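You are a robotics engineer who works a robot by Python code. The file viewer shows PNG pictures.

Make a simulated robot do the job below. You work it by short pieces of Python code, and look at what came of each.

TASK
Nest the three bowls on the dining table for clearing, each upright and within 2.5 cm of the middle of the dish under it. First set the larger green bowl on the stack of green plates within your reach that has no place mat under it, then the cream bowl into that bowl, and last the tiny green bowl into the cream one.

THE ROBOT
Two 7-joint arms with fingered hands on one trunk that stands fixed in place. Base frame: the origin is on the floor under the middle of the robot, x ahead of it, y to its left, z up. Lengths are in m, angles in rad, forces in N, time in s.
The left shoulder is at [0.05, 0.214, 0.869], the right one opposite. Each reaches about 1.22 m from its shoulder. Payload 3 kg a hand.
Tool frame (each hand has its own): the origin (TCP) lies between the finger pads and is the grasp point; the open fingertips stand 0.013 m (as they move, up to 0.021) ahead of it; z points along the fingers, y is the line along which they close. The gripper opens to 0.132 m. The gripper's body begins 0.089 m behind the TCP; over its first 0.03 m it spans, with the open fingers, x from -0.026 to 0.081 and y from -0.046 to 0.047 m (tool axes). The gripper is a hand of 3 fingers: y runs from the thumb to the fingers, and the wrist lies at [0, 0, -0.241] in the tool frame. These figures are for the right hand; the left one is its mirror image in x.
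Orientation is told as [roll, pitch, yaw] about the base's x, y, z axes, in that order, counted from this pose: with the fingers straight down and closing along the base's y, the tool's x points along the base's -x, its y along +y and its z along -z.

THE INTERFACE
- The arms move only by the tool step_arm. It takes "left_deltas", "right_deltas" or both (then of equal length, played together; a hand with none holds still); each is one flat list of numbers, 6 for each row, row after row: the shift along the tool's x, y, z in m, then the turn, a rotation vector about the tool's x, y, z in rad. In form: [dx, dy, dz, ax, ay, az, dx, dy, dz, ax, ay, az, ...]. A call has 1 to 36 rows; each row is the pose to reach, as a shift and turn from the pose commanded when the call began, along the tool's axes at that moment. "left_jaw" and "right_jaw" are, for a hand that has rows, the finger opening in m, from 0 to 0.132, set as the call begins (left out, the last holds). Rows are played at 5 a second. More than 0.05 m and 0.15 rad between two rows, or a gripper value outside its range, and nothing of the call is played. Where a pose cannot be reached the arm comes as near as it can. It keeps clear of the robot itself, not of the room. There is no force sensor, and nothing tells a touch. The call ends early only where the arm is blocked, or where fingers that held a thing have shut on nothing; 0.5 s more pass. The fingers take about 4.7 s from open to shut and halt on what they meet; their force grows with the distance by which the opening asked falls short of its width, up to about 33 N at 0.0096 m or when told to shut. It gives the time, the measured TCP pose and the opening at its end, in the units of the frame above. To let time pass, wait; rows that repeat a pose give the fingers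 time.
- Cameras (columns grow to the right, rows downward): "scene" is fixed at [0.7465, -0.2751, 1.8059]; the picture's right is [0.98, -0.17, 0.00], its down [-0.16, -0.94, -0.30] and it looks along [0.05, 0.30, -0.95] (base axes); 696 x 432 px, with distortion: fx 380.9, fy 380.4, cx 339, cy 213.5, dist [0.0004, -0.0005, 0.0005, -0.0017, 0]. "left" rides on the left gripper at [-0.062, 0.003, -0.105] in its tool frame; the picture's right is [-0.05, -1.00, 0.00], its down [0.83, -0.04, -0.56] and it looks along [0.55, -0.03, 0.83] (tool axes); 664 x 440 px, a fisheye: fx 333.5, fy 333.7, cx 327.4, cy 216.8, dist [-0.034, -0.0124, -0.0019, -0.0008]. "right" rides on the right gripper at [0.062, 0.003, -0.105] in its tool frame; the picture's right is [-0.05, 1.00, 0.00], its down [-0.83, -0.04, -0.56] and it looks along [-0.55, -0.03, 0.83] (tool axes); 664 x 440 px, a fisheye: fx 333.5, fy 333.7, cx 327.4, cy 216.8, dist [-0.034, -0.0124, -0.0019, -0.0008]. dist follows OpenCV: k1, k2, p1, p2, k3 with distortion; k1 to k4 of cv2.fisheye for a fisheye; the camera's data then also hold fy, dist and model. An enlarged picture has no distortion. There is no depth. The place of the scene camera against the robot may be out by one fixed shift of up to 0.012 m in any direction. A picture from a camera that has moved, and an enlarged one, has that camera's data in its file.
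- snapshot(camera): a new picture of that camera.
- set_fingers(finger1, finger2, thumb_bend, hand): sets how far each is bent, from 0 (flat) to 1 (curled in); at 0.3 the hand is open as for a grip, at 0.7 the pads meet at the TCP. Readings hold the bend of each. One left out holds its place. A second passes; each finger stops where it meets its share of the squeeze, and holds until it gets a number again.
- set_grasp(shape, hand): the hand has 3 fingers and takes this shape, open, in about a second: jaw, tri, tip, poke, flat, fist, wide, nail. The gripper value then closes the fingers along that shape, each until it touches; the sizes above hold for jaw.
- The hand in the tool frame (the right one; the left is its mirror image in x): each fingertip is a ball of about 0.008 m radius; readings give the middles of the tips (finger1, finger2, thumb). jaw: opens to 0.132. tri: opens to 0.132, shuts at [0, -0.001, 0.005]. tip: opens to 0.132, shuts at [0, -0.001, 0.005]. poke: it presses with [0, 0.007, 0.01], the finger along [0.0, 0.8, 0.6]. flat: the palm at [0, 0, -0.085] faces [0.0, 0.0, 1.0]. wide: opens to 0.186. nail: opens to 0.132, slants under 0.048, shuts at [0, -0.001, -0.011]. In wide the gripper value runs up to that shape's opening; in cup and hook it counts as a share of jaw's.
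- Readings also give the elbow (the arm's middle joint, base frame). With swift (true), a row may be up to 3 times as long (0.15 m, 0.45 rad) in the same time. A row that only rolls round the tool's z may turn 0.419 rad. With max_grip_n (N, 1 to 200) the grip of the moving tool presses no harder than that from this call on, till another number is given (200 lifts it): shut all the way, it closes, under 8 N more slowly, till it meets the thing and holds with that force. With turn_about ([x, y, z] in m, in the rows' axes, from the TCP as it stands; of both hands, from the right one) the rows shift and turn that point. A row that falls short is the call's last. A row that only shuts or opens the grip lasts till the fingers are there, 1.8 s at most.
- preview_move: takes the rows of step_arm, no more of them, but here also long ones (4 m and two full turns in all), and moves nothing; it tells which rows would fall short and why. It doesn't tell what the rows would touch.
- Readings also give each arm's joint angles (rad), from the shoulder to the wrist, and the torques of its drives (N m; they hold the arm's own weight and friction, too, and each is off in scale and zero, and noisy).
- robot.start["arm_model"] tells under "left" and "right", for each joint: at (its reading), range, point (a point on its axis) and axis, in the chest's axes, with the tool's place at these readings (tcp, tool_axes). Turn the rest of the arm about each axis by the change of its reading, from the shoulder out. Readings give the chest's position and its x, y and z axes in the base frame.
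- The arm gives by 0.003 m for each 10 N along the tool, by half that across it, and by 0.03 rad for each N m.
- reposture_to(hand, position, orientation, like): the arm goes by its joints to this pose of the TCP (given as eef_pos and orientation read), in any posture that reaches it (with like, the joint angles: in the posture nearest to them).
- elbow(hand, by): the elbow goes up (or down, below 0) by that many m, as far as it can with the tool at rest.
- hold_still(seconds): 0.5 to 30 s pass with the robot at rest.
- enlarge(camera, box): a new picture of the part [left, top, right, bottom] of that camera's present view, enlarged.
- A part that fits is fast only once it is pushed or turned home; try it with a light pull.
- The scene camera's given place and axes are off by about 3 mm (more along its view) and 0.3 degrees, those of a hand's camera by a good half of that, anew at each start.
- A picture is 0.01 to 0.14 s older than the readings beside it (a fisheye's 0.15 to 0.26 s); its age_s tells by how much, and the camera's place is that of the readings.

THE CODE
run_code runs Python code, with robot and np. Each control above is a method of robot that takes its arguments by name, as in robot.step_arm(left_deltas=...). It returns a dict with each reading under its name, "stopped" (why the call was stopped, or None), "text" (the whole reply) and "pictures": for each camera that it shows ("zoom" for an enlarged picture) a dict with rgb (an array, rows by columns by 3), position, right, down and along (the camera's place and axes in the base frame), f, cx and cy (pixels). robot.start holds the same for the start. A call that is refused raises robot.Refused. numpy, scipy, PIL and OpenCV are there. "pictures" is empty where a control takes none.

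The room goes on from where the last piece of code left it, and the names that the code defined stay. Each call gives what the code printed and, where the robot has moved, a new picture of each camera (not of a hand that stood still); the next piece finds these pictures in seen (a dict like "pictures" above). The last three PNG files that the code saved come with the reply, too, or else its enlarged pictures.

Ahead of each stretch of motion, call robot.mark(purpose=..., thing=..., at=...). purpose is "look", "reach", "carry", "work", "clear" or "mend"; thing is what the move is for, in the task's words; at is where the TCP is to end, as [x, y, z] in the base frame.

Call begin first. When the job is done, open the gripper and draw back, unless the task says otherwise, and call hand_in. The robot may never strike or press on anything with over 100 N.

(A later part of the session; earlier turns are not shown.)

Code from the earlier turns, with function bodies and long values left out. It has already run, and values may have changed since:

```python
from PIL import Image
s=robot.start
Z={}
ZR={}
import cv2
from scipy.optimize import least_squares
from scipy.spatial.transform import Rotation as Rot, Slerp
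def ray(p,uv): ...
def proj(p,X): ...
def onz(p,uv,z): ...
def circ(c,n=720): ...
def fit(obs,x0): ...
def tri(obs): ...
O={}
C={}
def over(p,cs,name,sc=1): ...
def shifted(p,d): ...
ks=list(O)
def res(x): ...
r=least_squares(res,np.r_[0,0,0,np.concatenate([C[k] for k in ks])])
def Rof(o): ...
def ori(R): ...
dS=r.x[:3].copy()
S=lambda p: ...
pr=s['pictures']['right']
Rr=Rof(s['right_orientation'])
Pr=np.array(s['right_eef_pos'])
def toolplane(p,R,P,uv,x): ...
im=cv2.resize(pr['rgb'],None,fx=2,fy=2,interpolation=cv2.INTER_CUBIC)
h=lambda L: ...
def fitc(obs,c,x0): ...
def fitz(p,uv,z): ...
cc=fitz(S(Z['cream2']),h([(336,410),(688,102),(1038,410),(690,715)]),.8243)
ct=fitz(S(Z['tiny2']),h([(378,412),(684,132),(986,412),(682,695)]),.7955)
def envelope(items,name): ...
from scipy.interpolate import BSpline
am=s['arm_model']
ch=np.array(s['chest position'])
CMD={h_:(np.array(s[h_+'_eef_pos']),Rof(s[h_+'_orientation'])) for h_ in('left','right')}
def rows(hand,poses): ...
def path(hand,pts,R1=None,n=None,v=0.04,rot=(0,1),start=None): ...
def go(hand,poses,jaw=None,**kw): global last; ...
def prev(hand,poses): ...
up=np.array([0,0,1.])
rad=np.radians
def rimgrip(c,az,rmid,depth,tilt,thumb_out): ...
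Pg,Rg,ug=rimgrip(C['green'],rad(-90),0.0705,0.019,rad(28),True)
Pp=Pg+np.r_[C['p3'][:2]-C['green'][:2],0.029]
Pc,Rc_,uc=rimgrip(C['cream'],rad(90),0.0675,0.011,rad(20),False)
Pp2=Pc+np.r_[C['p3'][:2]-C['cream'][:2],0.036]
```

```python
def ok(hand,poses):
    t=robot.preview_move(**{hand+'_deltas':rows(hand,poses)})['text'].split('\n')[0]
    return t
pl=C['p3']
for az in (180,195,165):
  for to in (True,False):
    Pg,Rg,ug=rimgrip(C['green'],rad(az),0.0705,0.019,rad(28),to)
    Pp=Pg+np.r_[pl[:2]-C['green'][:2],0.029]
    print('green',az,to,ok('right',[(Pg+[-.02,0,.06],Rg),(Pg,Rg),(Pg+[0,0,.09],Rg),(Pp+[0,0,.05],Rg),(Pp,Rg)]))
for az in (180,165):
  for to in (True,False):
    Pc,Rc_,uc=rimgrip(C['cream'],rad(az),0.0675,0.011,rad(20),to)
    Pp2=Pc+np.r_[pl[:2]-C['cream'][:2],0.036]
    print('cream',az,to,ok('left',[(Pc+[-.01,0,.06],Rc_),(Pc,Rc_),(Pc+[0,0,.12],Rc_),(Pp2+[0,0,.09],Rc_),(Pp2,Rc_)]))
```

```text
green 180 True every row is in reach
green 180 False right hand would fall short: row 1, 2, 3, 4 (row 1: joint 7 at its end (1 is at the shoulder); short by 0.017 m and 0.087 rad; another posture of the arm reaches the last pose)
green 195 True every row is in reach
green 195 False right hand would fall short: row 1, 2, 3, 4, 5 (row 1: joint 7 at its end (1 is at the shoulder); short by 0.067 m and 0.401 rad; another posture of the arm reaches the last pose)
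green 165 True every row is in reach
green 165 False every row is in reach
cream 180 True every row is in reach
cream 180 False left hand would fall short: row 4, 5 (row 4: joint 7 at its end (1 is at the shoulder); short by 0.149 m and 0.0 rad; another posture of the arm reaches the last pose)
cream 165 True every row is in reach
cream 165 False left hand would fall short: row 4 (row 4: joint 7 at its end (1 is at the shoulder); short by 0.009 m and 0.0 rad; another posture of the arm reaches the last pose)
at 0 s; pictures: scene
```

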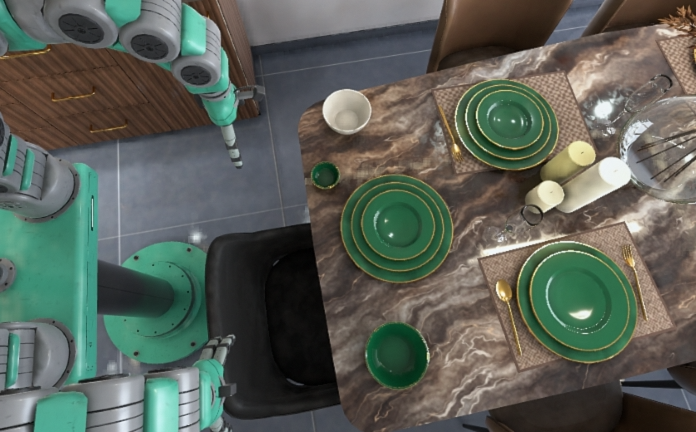

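```python
def fk(hand,q):
    m=am[hand];T=np.eye(4);pts=[]
    for i in range(7):
        p=np.array(m['point'][i]);pts.append((T@np.r_[p,1])[:3]+ch)
        R=Rot.from_rotvec(np.array(m['axis'][i])*(q[i]-m['at'][i])).as_matrix()
        A=np.eye(4);A[:3,:3]=R;A[:3,3]=p-R@p;T=T@A
    return (T@np.r_[m['tcp'],1])[:3]+ch,T[:3,:3]@np.array(m['tool_axes']).T,np.array(pts)
for hand,az in (('right',191),('left',165)):
  for rm in (0.037,0.0,-0.037):
    for tl in (0,5,10,15,20,25):
        P,R,u=rimgrip(np.r_[pl[:2],0.837],rad(az),rm,0.010,rad(tl),True)
        t=ok(hand,[(P+[0,0,.07],R),(P,R)])
        print(hand,rm,tl,t[:130])
        if t.startswith('every'):break
for tl in (0,5,10,15):
    P,R,u=rimgrip(C['tiny'],rad(175),.037,0.010,rad(tl),True)
    print(tl,ok('left',[(P+[0,0,.07],R),(P,R)])[:130])
```

```text
right 0.037 0 right hand would fall short: row 1, 2 (row 1: joint 6 at its end (1 is at the shoulder); short by 0.134 m and 0.349 rad; no clear 
right 0.037 5 right hand would fall short: row 1, 2 (row 1: joint 6 at its end (1 is at the shoulder); short by 0.103 m and 0.279 rad; no clear 
right 0.037 10 right hand would fall short: row 1, 2 (row 1: the arm can't take that pose from this posture; short by 0.068 m and 0.175 rad; no c
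right 0.037 15 right hand would fall short: row 1, 2 (row 1: the arm can't take that pose from this posture; short by 0.029 m and 0.07 rad; no cl
right 0.037 20 every row is in reach
right 0.0 0 right hand would fall short: row 1, 2 (row 1: joint 6 at its end (1 is at the shoulder); short by 0.18 m and 0.454 rad; no clear p
right 0.0 5 right hand would fall short: row 1, 2 (row 1: joint 6 at its end (1 is at the shoulder); short by 0.151 m and 0.367 rad; no clear 
right 0.0 10 right hand would fall short: row 1, 2 (row 1: the arm can't take that pose from this posture; short by 0.121 m and 0.297 rad; no c
right 0.0 15 right hand would fall short: row 1, 2 (row 1: the arm can't take that pose from this posture; short by 0.085 m and 0.209 rad; no c
right 0.0 20 right hand would fall short: row 1, 2 (row 1: the arm can't take that pose from this posture; short by 0.046 m and 0.105 rad; no c
right 0.0 25 right hand would fall short: row 1 (row 1: the arm can't take that pose from this posture; short by 0.005 m and 0.017 rad; another
right -0.037 0 right hand would fall short: row 1, 2 (row 1: joint 6 at its end (1 is at the shoulder); short by 0.223 m and 0.506 rad; no clear 
right -0.037 5 right hand would fall short: row 1, 2 (row 1: joint 6 at its end (1 is at the shoulder); short by 0.197 m and 0.454 rad; no clear 
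right -0.037 10 right hand would fall short: row 1, 2 (row 1: joint 6 at its end (1 is at the shoulder); short by 0.172 m and 0.401 rad; no clear 
right -0.037 15 right hand would fall short: row 1, 2 (row 1: the arm can't take that pose from this posture; short by 0.139 m and 0.332 rad; no c
right -0.037 20 right hand would fall short: row 1, 2 (row 1: the arm can't take that pose from this posture; short by 0.104 m and 0.244 rad; no c
right -0.037 25 right hand would fall short: row 1, 2 (row 1: the arm can't take that pose from this posture; short by 0.065 m and 0.157 rad; no c
left 0.037 0 left hand would fall short: row 1, 2 (row 1: joint 6 at its end (1 is at the shoulder); short by 0.158 m and 0.698 rad; no clear p
left 0.037 5 left hand would fall short: row 1, 2 (row 1: joint 6 at its end (1 is at the shoulder); short by 0.129 m and 0.559 rad; no clear p
left 0.037 10 left hand would fall short: row 1, 2 (row 1: the arm can't take that pose from this posture; short by 0.096 m and 0.419 rad; no cl
left 0.037 15 left hand would fall short: row 1, 2 (row 1: the arm can't take that pose from this posture; short by 0.056 m and 0.262 rad; no cl
left 0.037 20 left hand would fall short: row 1 (row 1: the arm can't take that pose from this posture; short by 0.012 m and 0.052 rad; another 
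left 0.037 25 every row is in reach
left 0.0 0 left hand would fall short: row 1, 2 (row 1: joint 6 at its end (1 is at the shoulder); short by 0.205 m and 0.82 rad; no clear po
left 0.0 5 left hand would fall short: row 1, 2 (row 1: joint 6 at its end (1 is at the shoulder); short by 0.178 m and 0.716 rad; no clear p
left 0.0 10 left hand would fall short: row 1, 2 (row 1: joint 6 at its end (1 is at the shoulder); short by 0.148 m and 0.593 rad; no clear p
left 0.0 15 left hand would fall short: row 1, 2 (row 1: the arm can't take that pose from this posture; short by 0.116 m and 0.471 rad; no cl
left 0.0 20 left hand would fall short: row 1, 2 (row 1: the arm can't take that pose from this posture; short by 0.073 m and 0.314 rad; no cl
left 0.0 25 left hand would fall short: row 1, 2 (row 1: the arm can't take that pose from this posture; short by 0.032 m and 0.14 rad; no cle
left -0.037 0 left hand would fall short: row 1, 2 (row 1: joint 6 at its end (1 is at the shoulder); short by 0.244 m and 0.925 rad; no clear p
left -0.037 5 left hand would fall short: row 1, 2 (row 1: joint 6 at its end (1 is at the shoulder); short by 0.224 m and 0.838 rad; no clear p
left -0.037 10 left hand would fall short: row 1, 2 (row 1: joint 6 at its end (1 is at the shoulder); short by 0.197 m and 0.733 rad; no clear p
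left -0.037 15 left hand would fall short: row 1, 2 (row 1: the arm can't take that pose from this posture; short by 0.168 m and 0.628 rad; no cl
left -0.037 20 left hand would fall short: row 1, 2 (row 1: the arm can't take that pose from this posture; short by 0.136 m and 0.524 rad; no cl
left -0.037 25 left hand would fall short: row 1, 2 (row 1: the arm can't take that pose from this posture; short by 0.095 m and 0.367 rad; no cl
0 every row is in reach
5 every row is in reach
10 every row is in reach
15 every row is in reach
at 0 s; pictures: scene
```

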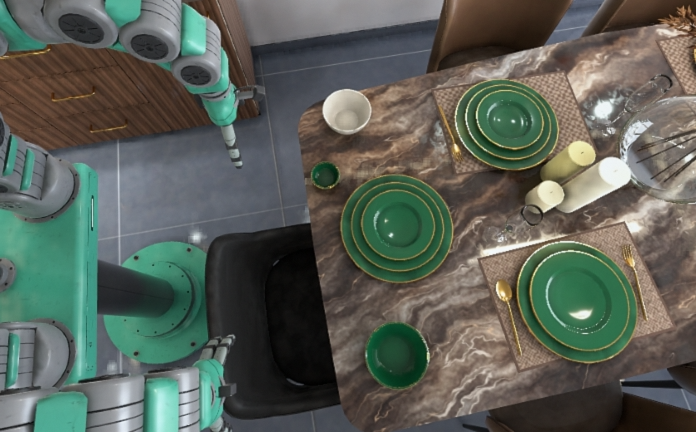

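```python
Pg,Rg,ug=rimgrip(C['green'],rad(195),0.0705,0.019,rad(28),True)
wg=np.cos(rad(20))*up+np.sin(rad(20))*ug
ps=path('right',[Pg+0.22*wg,Pg+0.06*wg],Rg,n=18,rot=(0,0.95))
print(ok('right',ps))
if ok('right',ps).startswith('every'):
    robot.mark(purpose='reach',thing='larger green bowl',at=[float(x) for x in Pg])
    go('right',ps,jaw=0.036)
```

```text
every row is in reach
t 4.0 stopped None pos [ 0.7875 -0.3822  0.8611] err [-0.001  -0.0006  0.0009] rot err [-0.005 -0.002 -0.   ] open 0.0366
 tips [[0.0122, 0.0252, 0.005], [-0.0122, 0.0258, 0.0058], [-0.0008, -0.0267, 0.0044]] q [0.019, 0.267, 0.283, 0.311, -0.082, 0.216, -0.721] tau [-1.33, -21.65, -3.51, -4.85, 0.31, -0.09, 0.1]
at 4 s; pictures: scene, right
```

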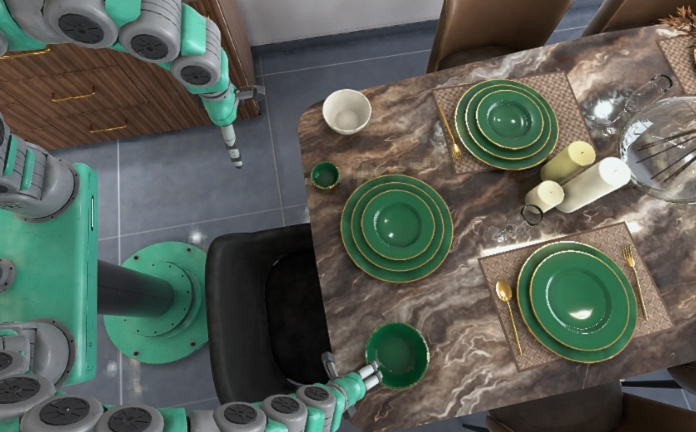

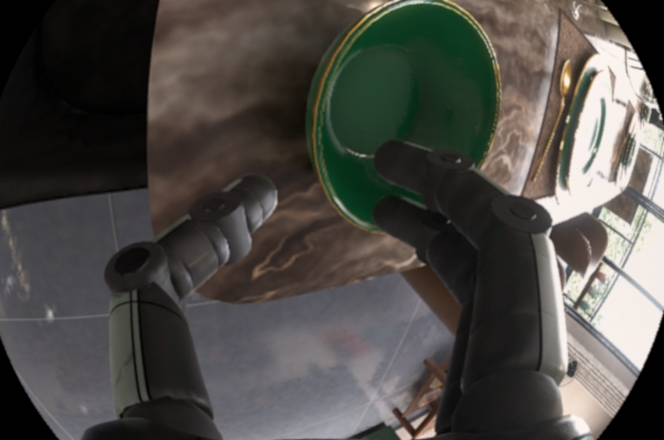

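```python
G1=seen['right'];G1r=last
def bright(im,g=0.6):return (255*(im/255.)**g).astype(np.uint8)
def meas(r,hand):return np.array(r[hand+'_eef_pos']),Rof(r[hand+'_orientation'])
Image.fromarray(bright(over(G1,[C['green'],[*C['green'][:2],.7647,.0428]],None,2))).save('a.png')
P,R=meas(last,'right')
print(toolplane(G1,R,P,[(132,260),(213,204)],0.012))
print(toolplane(G1,R,P,[(523,212),(452,157)],0.024))
print(proj(G1,P+np.array(last['right_fingertips'])@R.T))
```

```text
[[ 0.012      -0.05206515 -0.0497918 ]
 [ 0.012      -0.03515242 -0.02320599]]
[[ 0.024       0.04466754 -0.05269306]
 [ 0.024       0.03664706 -0.02307486]]
[[395.13883489 156.07383678]
 [393.50293722 210.3918475 ]
 [260.58335334 193.74790687]]
at 4 s; pictures: a.png
```

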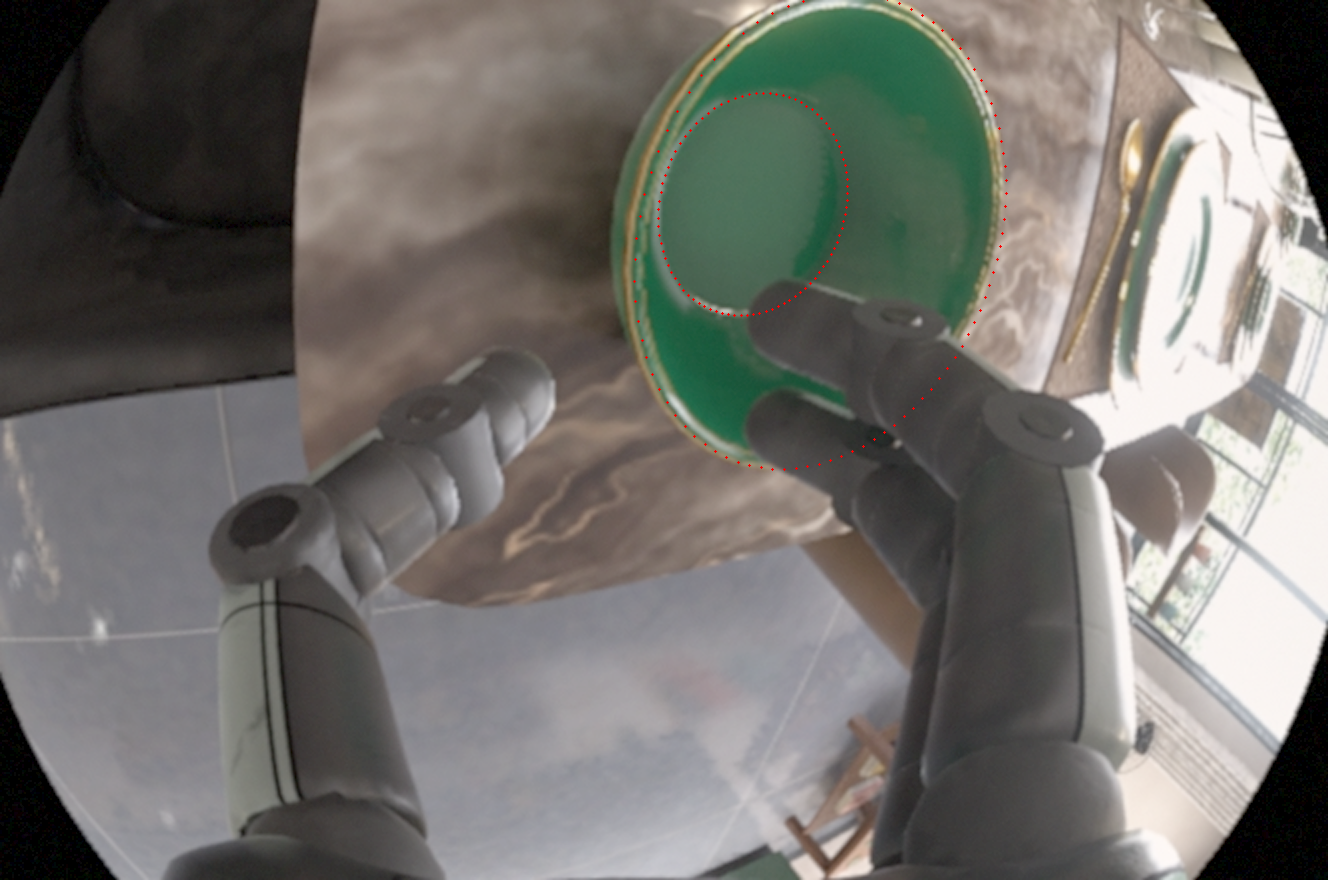

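```python
def adj(p,e):
    q=dict(p);M=np.c_[p['right'],p['down'],p['along']]
    q['position']=p['position']+M@e[:3];M=M@Rot.from_rotvec(e[3:]).as_matrix()
    q['right'],q['down'],q['along']=M.T;return q
def pixres(p,uv,c):
    uv=np.array(uv,float)
    f=lambda w:(lambda P:np.hypot(P[:,0]-c[0],P[:,1]-c[1])-c[3])(onz(p,w,c[2]))
    a=f(uv);g=np.hypot(f(uv+[1,0])-a,f(uv+[0,1])-a);return a/g
OB=[]
for k in ks:
    OB.append((k,'scene',O[k][0][0],O[k][0][1],1.0));OB.append((k,'right',O[k][1][0],O[k][1][1],2.0))
OB.append(('green','right',G1,h([(624,270),(640,170),(690,78),(760,12),(930,22),(985,100),(1002,200),(980,300),(640,360),(690,438),(760,467),(820,462)]),1.0))
OB.append(('cream','scene',Z['cream2'],h([(336,410),(688,102),(1038,410),(690,715)]),1.5))
OB.append(('tiny','scene',Z['tiny2'],h([(378,412),(684,132),(986,412),(682,695)]),1.5))
cams=['scene','right','left']
sig=np.r_[[.007]*3,[.005]*3,[.0015]*3,[.003]*3,[.0015]*3,[.003]*3]
def bundle():
    global E
    kk=sorted({o[0] for o in OB})
    def res(x):
        o=[x[:18]/sig]
        for k,cam,p,uv,sg in OB:
            i=cams.index(cam);j=kk.index(k)
            o.append(pixres(adj(p,x[6*i:6*i+6]),uv,x[18+4*j:22+4*j])/sg)
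        return np.concatenate(o)
    r=least_squares(res,np.r_[np.zeros(18),np.concatenate([C[k] for k in kk])],x_scale=0.001,diff_step=None)
    E={c:r.x[6*i:6*i+6] for i,c in enumerate(cams)}
    sd=np.sqrt(np.diag(np.linalg.inv(r.jac.T@r.jac)))
    print({c:E[c].round(4) for c in E},'rms',np.sqrt(np.mean(r.fun**2)))
    for j,k in enumerate(kk):C[k]=r.x[18+4*j:22+4*j];print(k,C[k].round(4),sd[18+4*j:22+4*j].round(4))
bundle()
S=lambda p:adj(p,E['scene']);RC=lambda p:adj(p,E['right']);LC=lambda p:adj(p,E['left'])
print('mat',tri([(S(Z['plates']),(597,317)),(RC(ZR['plates']),(123,600))]))
print('mat2',tri([(S(Z['cream']),(636,47)),(RC(ZR['cream']),(162,533))]))
```

```text
{'scene': array([ 0.0011,  0.002 , -0.0027, -0.0041,  0.0015,  0.0027]), 'right': array([ 0.0008, -0.0011, -0.0001,  0.0005,  0.001 , -0.0002]), 'left': array([ 0., -0., -0., -0., -0., -0.])} rms 0.6153755147253039
cream [0.8811 0.335  0.8227 0.0718] [0.0032 0.0048 0.0037 0.0006]
green [ 0.8775 -0.3561  0.8176  0.0782] [0.0013 0.0008 0.0018 0.0004]
p1 [ 0.9575 -0.0286  0.7776  0.157 ] [0.0026 0.0021 0.0029 0.001 ]
p2 [ 0.9568 -0.0288  0.7891  0.1281] [0.0026 0.0021 0.0028 0.0008]
p3 [ 0.9573 -0.0286  0.8     0.1003] [0.0025 0.0021 0.0027 0.0007]
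tiny [0.7847 0.1533 0.7933 0.0423] [0.0023 0.0036 0.0036 0.0003]
mat (array([ 1.16170369, -0.1546848 ,  0.75887259]), [np.float64(0.0006897840099658868), np.float64(0.0006897840099658242)])
mat2 (array([1.17099239, 0.40182245, 0.75902742]), [np.float64(0.0002449583079244983), np.float64(0.00024495830792475566)])
at 4 s; pictures: none, as the robot has not moved
```

```python
Pg,Rg,ug=rimgrip(C['green'],rad(195),0.0700,0.019,rad(28),True)
robot.mark(purpose='reach',thing='larger green bowl',at=[float(x) for x in Pg])
go('right',path('right',[Pg],Rg,n=5))
go('right',[CMD['right']],jaw=0.0)
```

```text
t 5.4 stopped None pos [ 0.8076 -0.3766  0.8034] err [-0.     -0.0017  0.0004] rot err [-0.003  0.001 -0.   ] open 0.0366
 tips [[0.0122, 0.0252, 0.005], [-0.0122, 0.0258, 0.0058], [-0.0008, -0.0267, 0.0044]] q [-0.044, 0.307, 0.314, 0.293, -0.037, 0.199, -0.784] tau [-1.16, -22.02, -3.51, -4.59, 0.3, -0.07, 0.14]
t 7.9 stopped None pos [ 0.808  -0.3767  0.8037] err [ 0.0004 -0.0018  0.0007] rot err [-0.002 -0.001 -0.001] open 0.008
 tips [[0.0115, 0.0131, 0.0037], [-0.0116, 0.0121, 0.0044], [0.0007, -0.0036, 0.0008]] q [-0.044, 0.307, 0.314, 0.293, -0.035, 0.199, -0.782] tau [-1.19, -24.34, -3.11, -5.32, 0.34, -0.17, 0.02]
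at 8 s; pictures: scene, right
```

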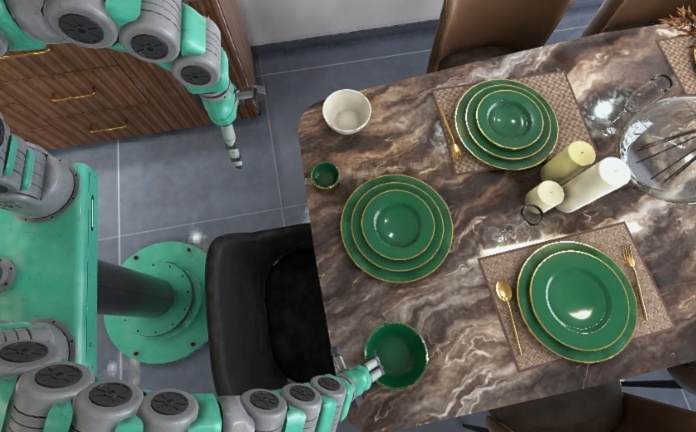

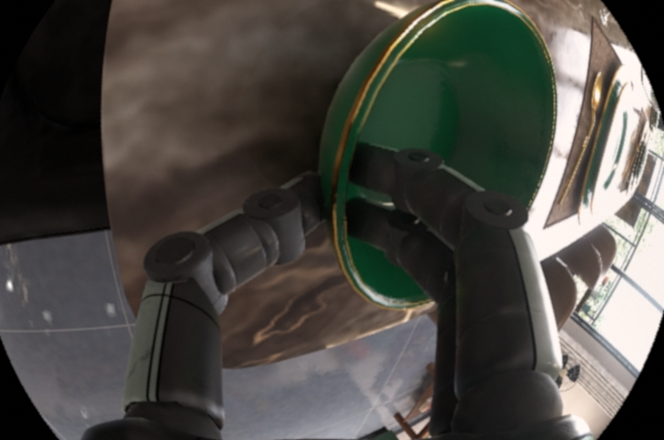

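```python
G2=seen['right'];G2r=last
P,R=meas(last,'right')
print(toolplane(G2,R,P,[(176,252),(269,200)],0.012))
print(toolplane(G2,R,P,[(497,208),(418,156)],0.024))
Pp=Pg+np.r_[C['p3'][:2]-C['green'][:2],0.029]
robot.mark(purpose='carry',thing='larger green bowl',at=[float(x) for x in Pp])
r=go('right',path('right',[Pg+[0,0,.05],Pg+[0.004,0.02,.075]],Rg,n=6))
Image.fromarray(bright(np.hstack([over(RC(G2),[C['green']],None),r['pictures']['right']['rgb'] if 'right' in r['pictures'] else robot.snapshot(camera='right')['pictures']['right']['rgb']]))).save('a.png')
```

```text
[[ 0.012      -0.0411388  -0.04498845]
 [ 0.012      -0.01887033 -0.02079028]]
[[ 0.024       0.03862499 -0.04854544]
 [ 0.024       0.02609544 -0.01939641]]
t 9.6 stopped None pos [ 0.8109 -0.3548  0.8767] err [-0.0007  0.0001 -0.0013] rot err [-0.001  0.004 -0.001] open 0.0066
 tips [[0.0119, 0.014, 0.0042], [-0.0121, 0.0137, 0.0045], [-0.0005, -0.0021, -0.0007]] q [-0.019, 0.274, 0.257, 0.291, -0.056, 0.234, -0.663] tau [-2.45, -31.25, -4.11, -10.73, 0.74, -2.36, 0.03]
at 10 s; pictures: scene, right, a.png
```

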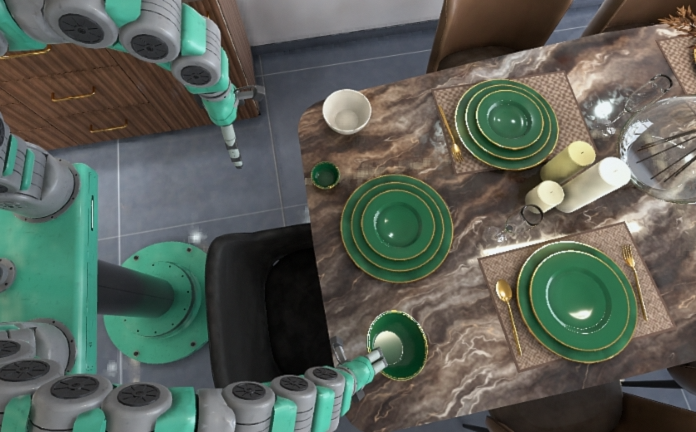

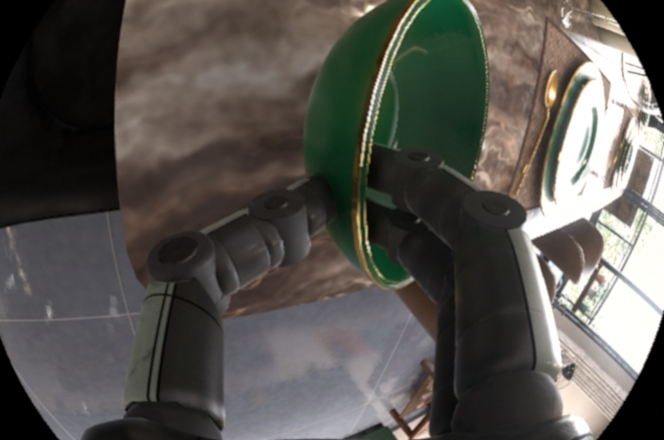

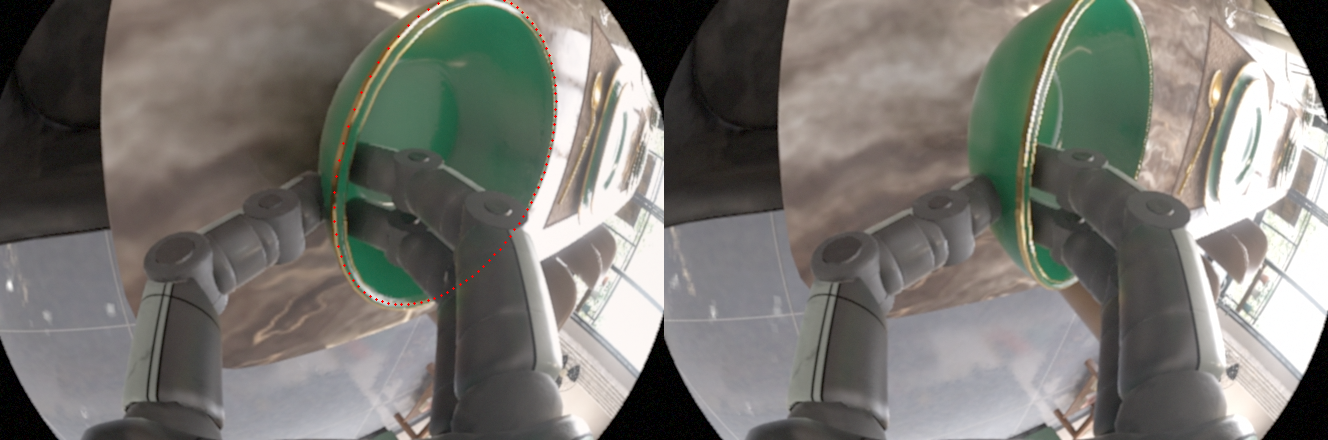

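```python
G3=seen['right'];G3r=last
rr=robot.enlarge(camera='scene',box=[350,300,445,392]);pz=rr['pictures']['zoom'];print(rr.get('time'))
Image.fromarray(over(pz,[],None,2)).save('a.png')
Image.fromarray(bright(over(G3,[],None,2))).save('b.png')
```

```text
None
at 10 s; pictures: a.png, b.png
```

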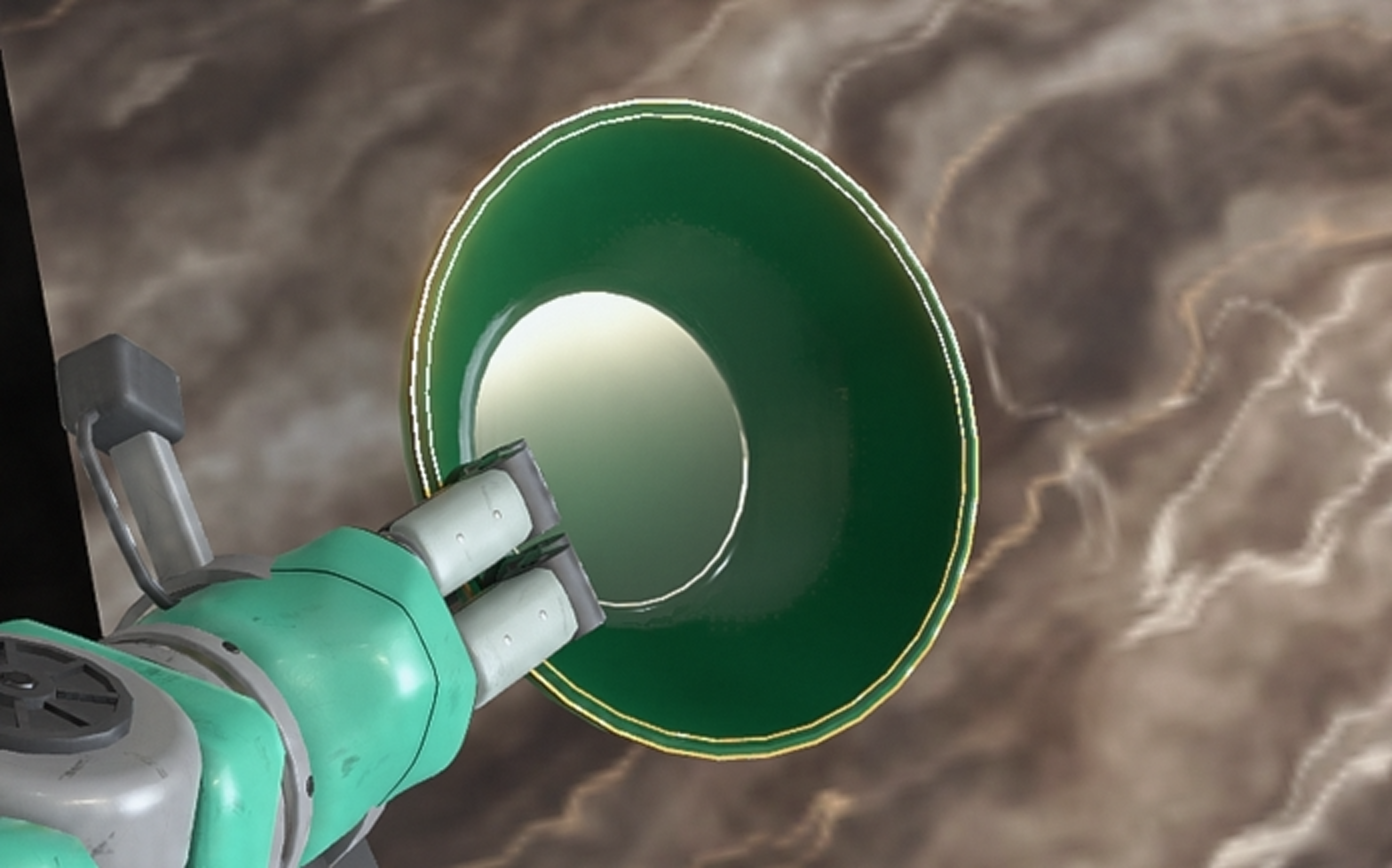

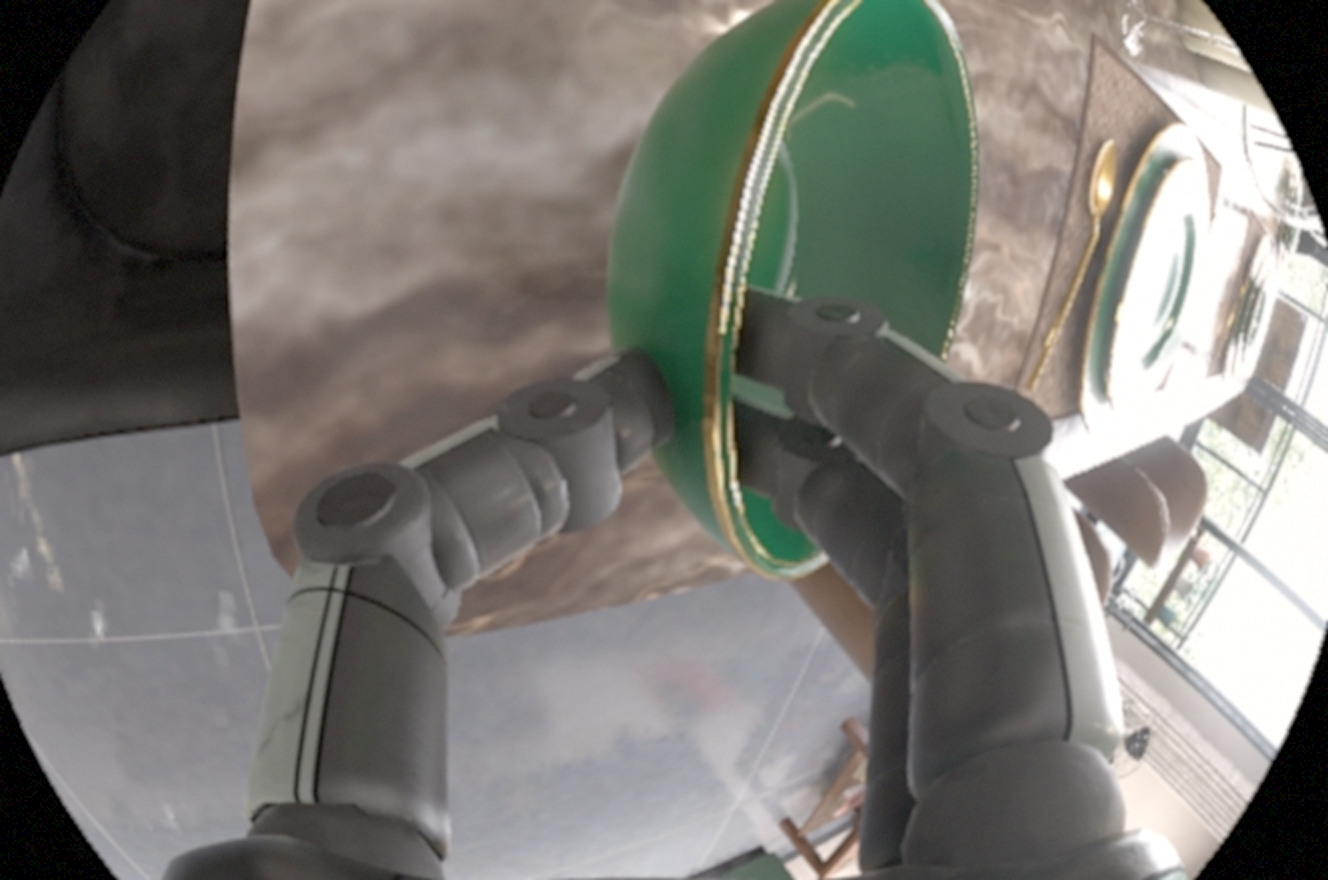

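```python
def circ3(c,n,r,N=1440):
    a=np.linspace(0,2*np.pi,N,endpoint=False);e1=np.cross([0,1,0],n);e1/=np.linalg.norm(e1);e2=np.cross(n,e1)
    return c+r*(np.cos(a)[:,None]*e1+np.sin(a)[:,None]*e2)
def cdist(p,uv,X):
    U=proj(p,X);uv=np.array(uv,float)
    i=np.argmin(((uv[:,None]-U[None])**2).sum(2),1)
    t=U[(i+1)%len(U)]-U[i-1];t/=np.linalg.norm(t,axis=1,keepdims=True);d=uv-U[i]
    return d[:,0]*t[:,1]-d[:,1]*t[:,0]
def nrm(a,b):v=np.array([a,b,1.]);return v/np.linalg.norm(v)
def fit3(obs,r0,c0,n0=(0,0)):
    f=lambda x:np.concatenate([cdist(p,uv,circ3(x[:3],nrm(*x[3:]),r0))/sg for p,uv,sg in obs])
    r=least_squares(f,np.r_[c0,n0],x_scale=[.001]*3+[.01]*2)
    n=nrm(*r.x[3:]);print('c',r.x[:3].round(4),'n',n.round(3),'tilt',np.degrees(np.arccos(n[2])).round(1),'rms',np.sqrt(np.mean(r.fun**2)).round(2))
    return r.x[:3],n
oh=(RC(G3),h([(826,0),(765,110),(728,220),(714,330),(711,450),(730,535),(780,577),(822,560),(950,350),(977,200),(969,80),(935,3)]),1.)
os_=(S(pz),h([(412,380),(474,192),(660,100),(868,192),(978,450),(925,660),(730,759),(560,700)]),3.)
fit3([oh],.0782,[.875,-.335,.86],(.4,.1));fit3([os_],.0782,[.875,-.335,.86],(.4,.1))
c,n=fit3([oh,os_],.0782,[.875,-.335,.86],(.4,.1))
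P,R=meas(G3r,'right');cT,nT=R.T@(c-P),R.T@n;print(cT,nT)
def level(R,nT):
    n=R@nT;ax=np.cross(n,up);return Rot.from_rotvec(ax/np.linalg.norm(ax)*np.arccos(n[2])).as_matrix()@R
Rp=level(CMD['right'][1],nT)
print('well floor',fitc([(RC(ZR['plates']),[(345,395),(370,428),(412,440)])],C['p3'],[.79,.06]))
tgt=np.r_[C['p3'][:2],0.7855+0.061];Pp=tgt-Rp@cT;print(Pp,Rp[:,2],np.degrees(np.arccos(-Rp[2,2])))
for q in ([0,-.002,0],[0,-.019,-.021],[0,-.041,-.045],[0,-.046,-.09]):
    X=Pp+Rp@q;print(X.round(4),np.hypot(*(X-tgt)[:2]).round(4))
print(ok('right',[(Pp+[0,0,.04],Rp),(Pp,Rp)]))
```

```text
c [ 0.8815 -0.3307  0.8654] n [0.344 0.102 0.933] tilt 21.0 rms 0.55
c [ 0.8792 -0.3306  0.8658] n [0.35  0.101 0.931] tilt 21.4 rms 0.2
c [ 0.8807 -0.3304  0.866 ] n [0.35  0.101 0.931] tilt 21.3 rms 0.72
[0.00558954 0.06020444 0.04386241] [ 0.00701632  0.7560092  -0.65452338]
well floor (array([0.7851, 0.0597]), np.float64(0.0007))
[ 0.88869693 -0.05280235  0.82965464] [ 0.72881586  0.20106363 -0.65452338] 49.11647998563811
[ 0.8874 -0.0531  0.8281] 0.0741
[ 0.8614 -0.0602  0.829 ] 0.101
[ 0.8299 -0.0686  0.8281] 0.1335
[ 0.794  -0.0785  0.8538] 0.1708
every row is in reach
at 10 s; pictures: scene
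```

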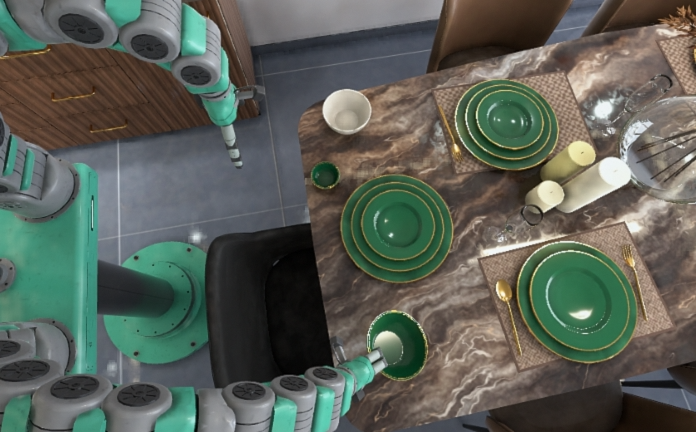

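```python
ps=path('right',[Pp+[-.02,-.08,.065],Pp+[0,0,.055],Pp+[0,0,.022]],Rp,n=15,rot=(0,.6))
t=ok('right',ps);print(t)
if t.startswith('every'):
    robot.mark(purpose='carry',thing='larger green bowl',at=[float(x) for x in Pp])
    go('right',ps)
    G4=robot.snapshot(camera='right')['pictures']['right'];G4r=last
    pz=robot.enlarge(camera='scene',box=[330,160,470,295])['pictures']['zoom']
    def over3(p,Xs,sc=2):
        im=cv2.resize(np.ascontiguousarray(p['rgb']),None,fx=sc,fy=sc,interpolation=cv2.INTER_CUBIC)
        for X in Xs:
            for u in proj(p,X):
                if np.all(np.abs(u)<5000): cv2.circle(im,tuple(int(x) for x in np.round((u+.5)*sc-.5)),1,(255,0,0),-1)
        return im
    P,R=meas(last,'right')
    Xs=[circ3(P+R@cT,R@nT,.0782,90)]+[circ(C[k],120) for k in('p1','p2','p3')]
    Image.fromarray(bright(over3(RC(G4),Xs))).save('a.png');Image.fromarray(over3(S(pz),Xs)).save('b.png')
```

```text
every row is in reach
t 13.0 stopped None pos [ 0.8882 -0.0527  0.8506] err [-0.0005  0.0001 -0.0011] rot err [ 0.002  0.002 -0.002] open 0.0065
 tips [[0.0119, 0.014, 0.0042], [-0.0121, 0.0137, 0.0045], [-0.0007, -0.0019, 0.0005]] q [-0.398, 0.3, 0.237, 0.351, 0.145, -0.012, -0.515] tau [-1.26, -31.71, -3.04, -11.81, 0.03, -3.22, 0.14]
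at 13 s; pictures: scene, right, a.png, b.png
```

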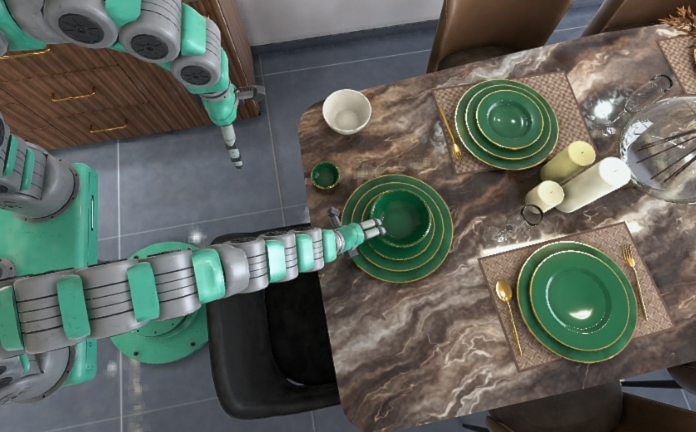

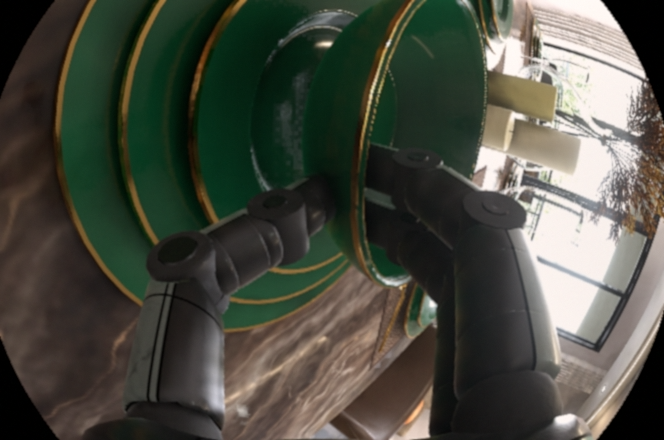

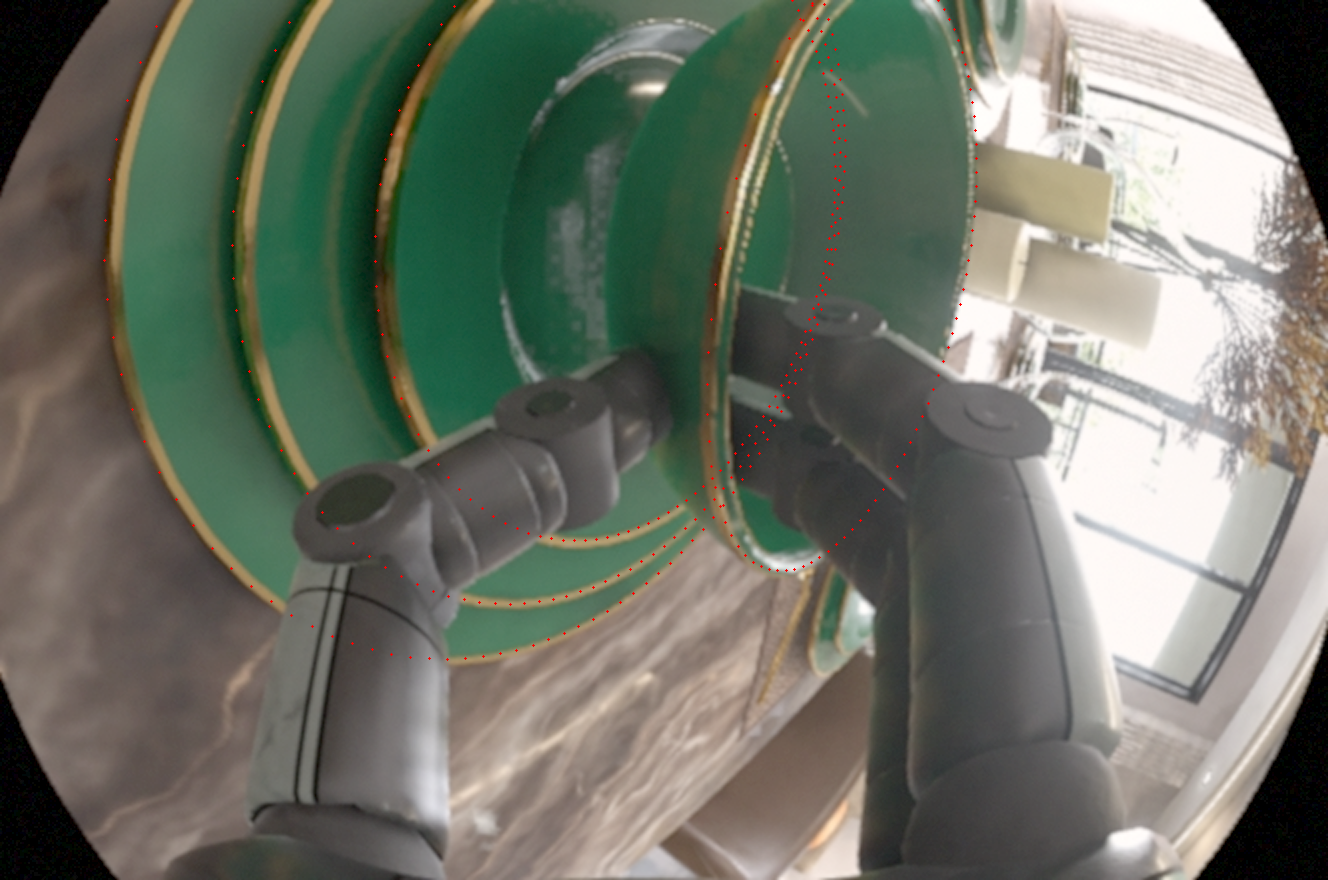

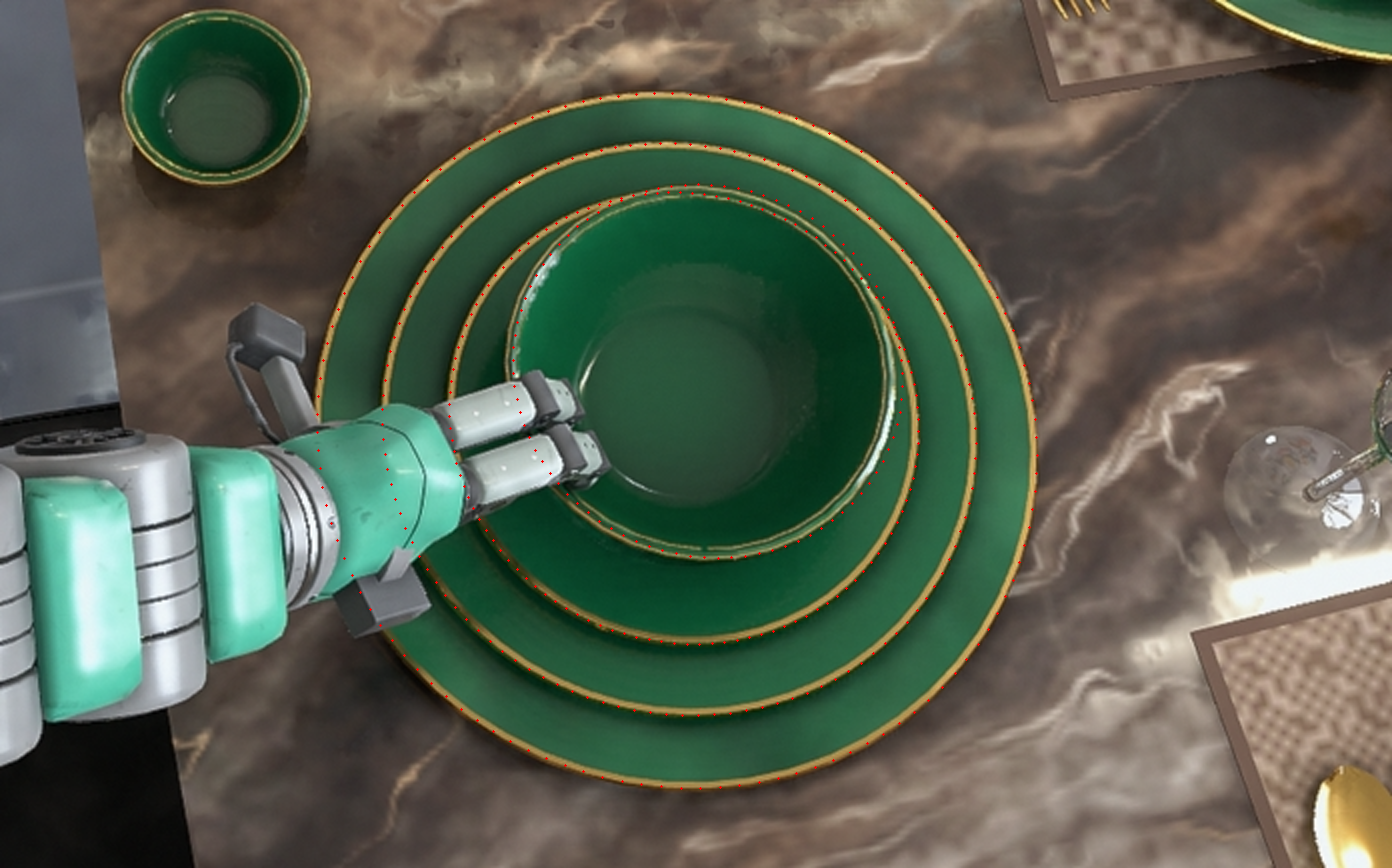

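```python
wf=fitc([(RC(G4),h([(600,65),(650,53),(678,59)])),(RC(ZR['plates']),[(345,395),(370,428),(412,440)])],C['p3'],[.79,.06]);print('well floor',wf)
print('well top',fitc([(RC(G4),h([(502,260),(530,118),(600,42),(660,18),(520,370)]))],C['p3'],[.79,.06]))
go('right',path('right',[Pp+[0.001,0,-0.0005]],n=4))
P,R=meas(last,'right');print(P+R@cT)
```

```text
well floor (array([0.7879, 0.0565]), np.float64(0.0021))
well top (array([0.7962, 0.0654]), np.float64(0.0011))
t 14.3 stopped None pos [ 0.8875 -0.0541  0.8298] err [-0.0022 -0.0013  0.0006] rot err [ 0.002  0.004 -0.   ] open 0.0058
 tips [[0.0122, 0.0126, 0.0044], [-0.0121, 0.0137, 0.0045], [0.0003, -0.0025, 0.0015]] q [-0.456, 0.309, 0.293, 0.344, 0.098, -0.017, -0.538] tau [-1.12, -30.77, -3.78, -11.43, 0.01, -3.16, 0.13]
[ 0.95621896 -0.029997    0.84642765]
at 14 s; pictures: scene, right
```

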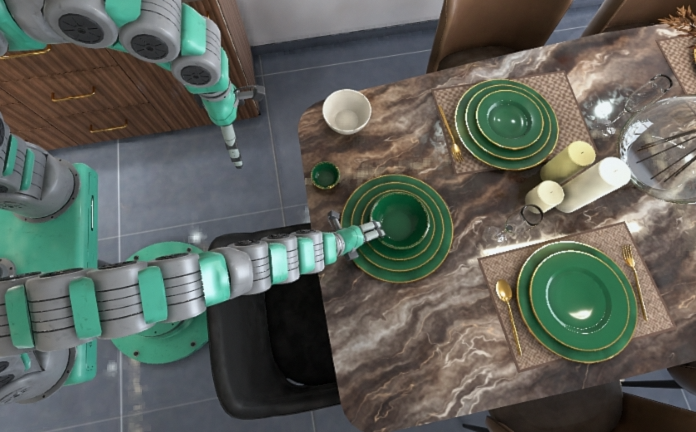

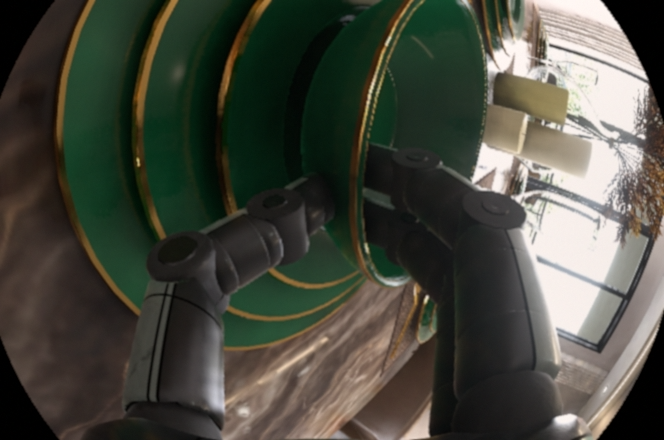

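```python
go('right',path('right',[Pp+[0.0015,0,-0.0038]],n=1))
P,R=meas(last,'right');print(P+R@cT)
```

```text
t 14.8 stopped None pos [ 0.8897 -0.055   0.8291] err [-0.0005 -0.0022  0.0032] rot err [ 0.002 -0.001 -0.003] open 0.006
 tips [[0.0122, 0.0126, 0.0044], [-0.012, 0.0113, 0.0051], [0.0003, -0.0025, 0.0015]] q [-0.469, 0.312, 0.305, 0.34, 0.089, -0.017, -0.539] tau [-2.02, -22.54, -2.95, -5.03, -0.04, -1.26, 0.08]
[ 0.95840657 -0.03111187  0.8460851 ]
at 15 s; pictures: scene
```

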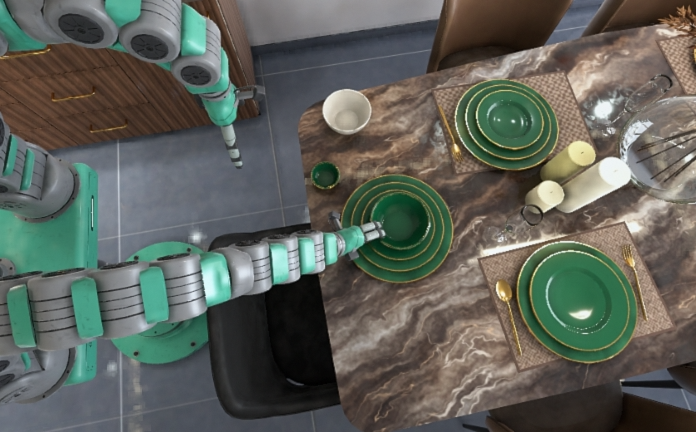

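```python
P0,Rq=CMD['right']
ps=[(P0+[0,0,z],Rq) for z in (.001,.002,.003,.004,.006)]
Pw=np.array([0.79,-0.20,0.93])
_,Rw,_=rimgrip(C['green'],rad(195),0,0,rad(40),True)
ps+=path('right',[P0+0.085*(up+0.2*ug),Pw],Rw,n=11,rot=(.3,1),start=ps[-1])
t=ok('right',ps);print(t)
for p,_ in ps[4:11]:print((p-P0).round(4))
```

```text
every row is in reach
[0.    0.    0.006]
[-0.0011 -0.0004  0.0109]
[-0.0049 -0.003   0.024 ]
[-0.0124 -0.0108  0.0417]
[-0.0237 -0.0254  0.0594]
[-0.0377 -0.0455  0.0741]
[-0.0526 -0.0686  0.0852]
at 15 s; pictures: scene
```

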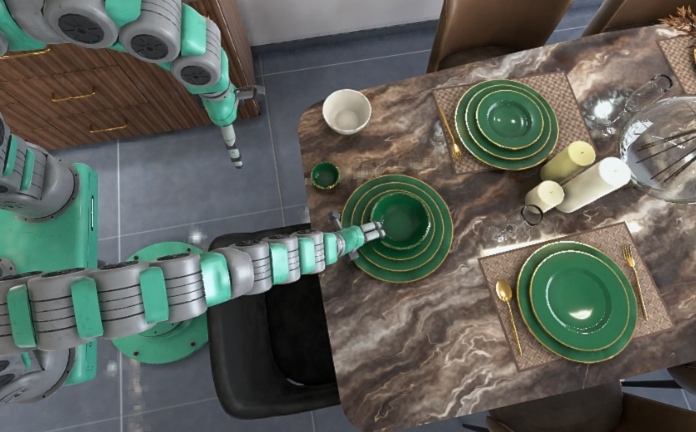

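```python
robot.mark(purpose='clear',thing='larger green bowl',at=[float(x) for x in Pw])
go('right',ps,jaw=0.028)
Z['g_on']=pz=robot.enlarge(camera='scene',box=[350,175,450,265])['pictures']['zoom']
C['g_on']=np.array([.958,-.031,.846,.0782])
Xs=[circ(C[k],120) for k in('p1','p2','p3','g_on')]
Image.fromarray(over3(S(pz),Xs)).save('b.png')
```

```text
t 18.4 stopped None pos [ 0.7901 -0.1997  0.9279] err [ 0.0001  0.0003 -0.0021] rot err [ 0.003 -0.003 -0.004] open 0.0292
 tips [[0.011, 0.0222, 0.0047], [-0.0125, 0.0223, 0.0051], [-0.0001, -0.0225, 0.0041]] q [-0.07, 0.192, 0.169, 0.422, 0.08, 0.068, -0.546] tau [-1.37, -21.74, -1.44, -3.61, 0.07, -0.79, 0.0]
at 18 s; pictures: scene, right, b.png
```

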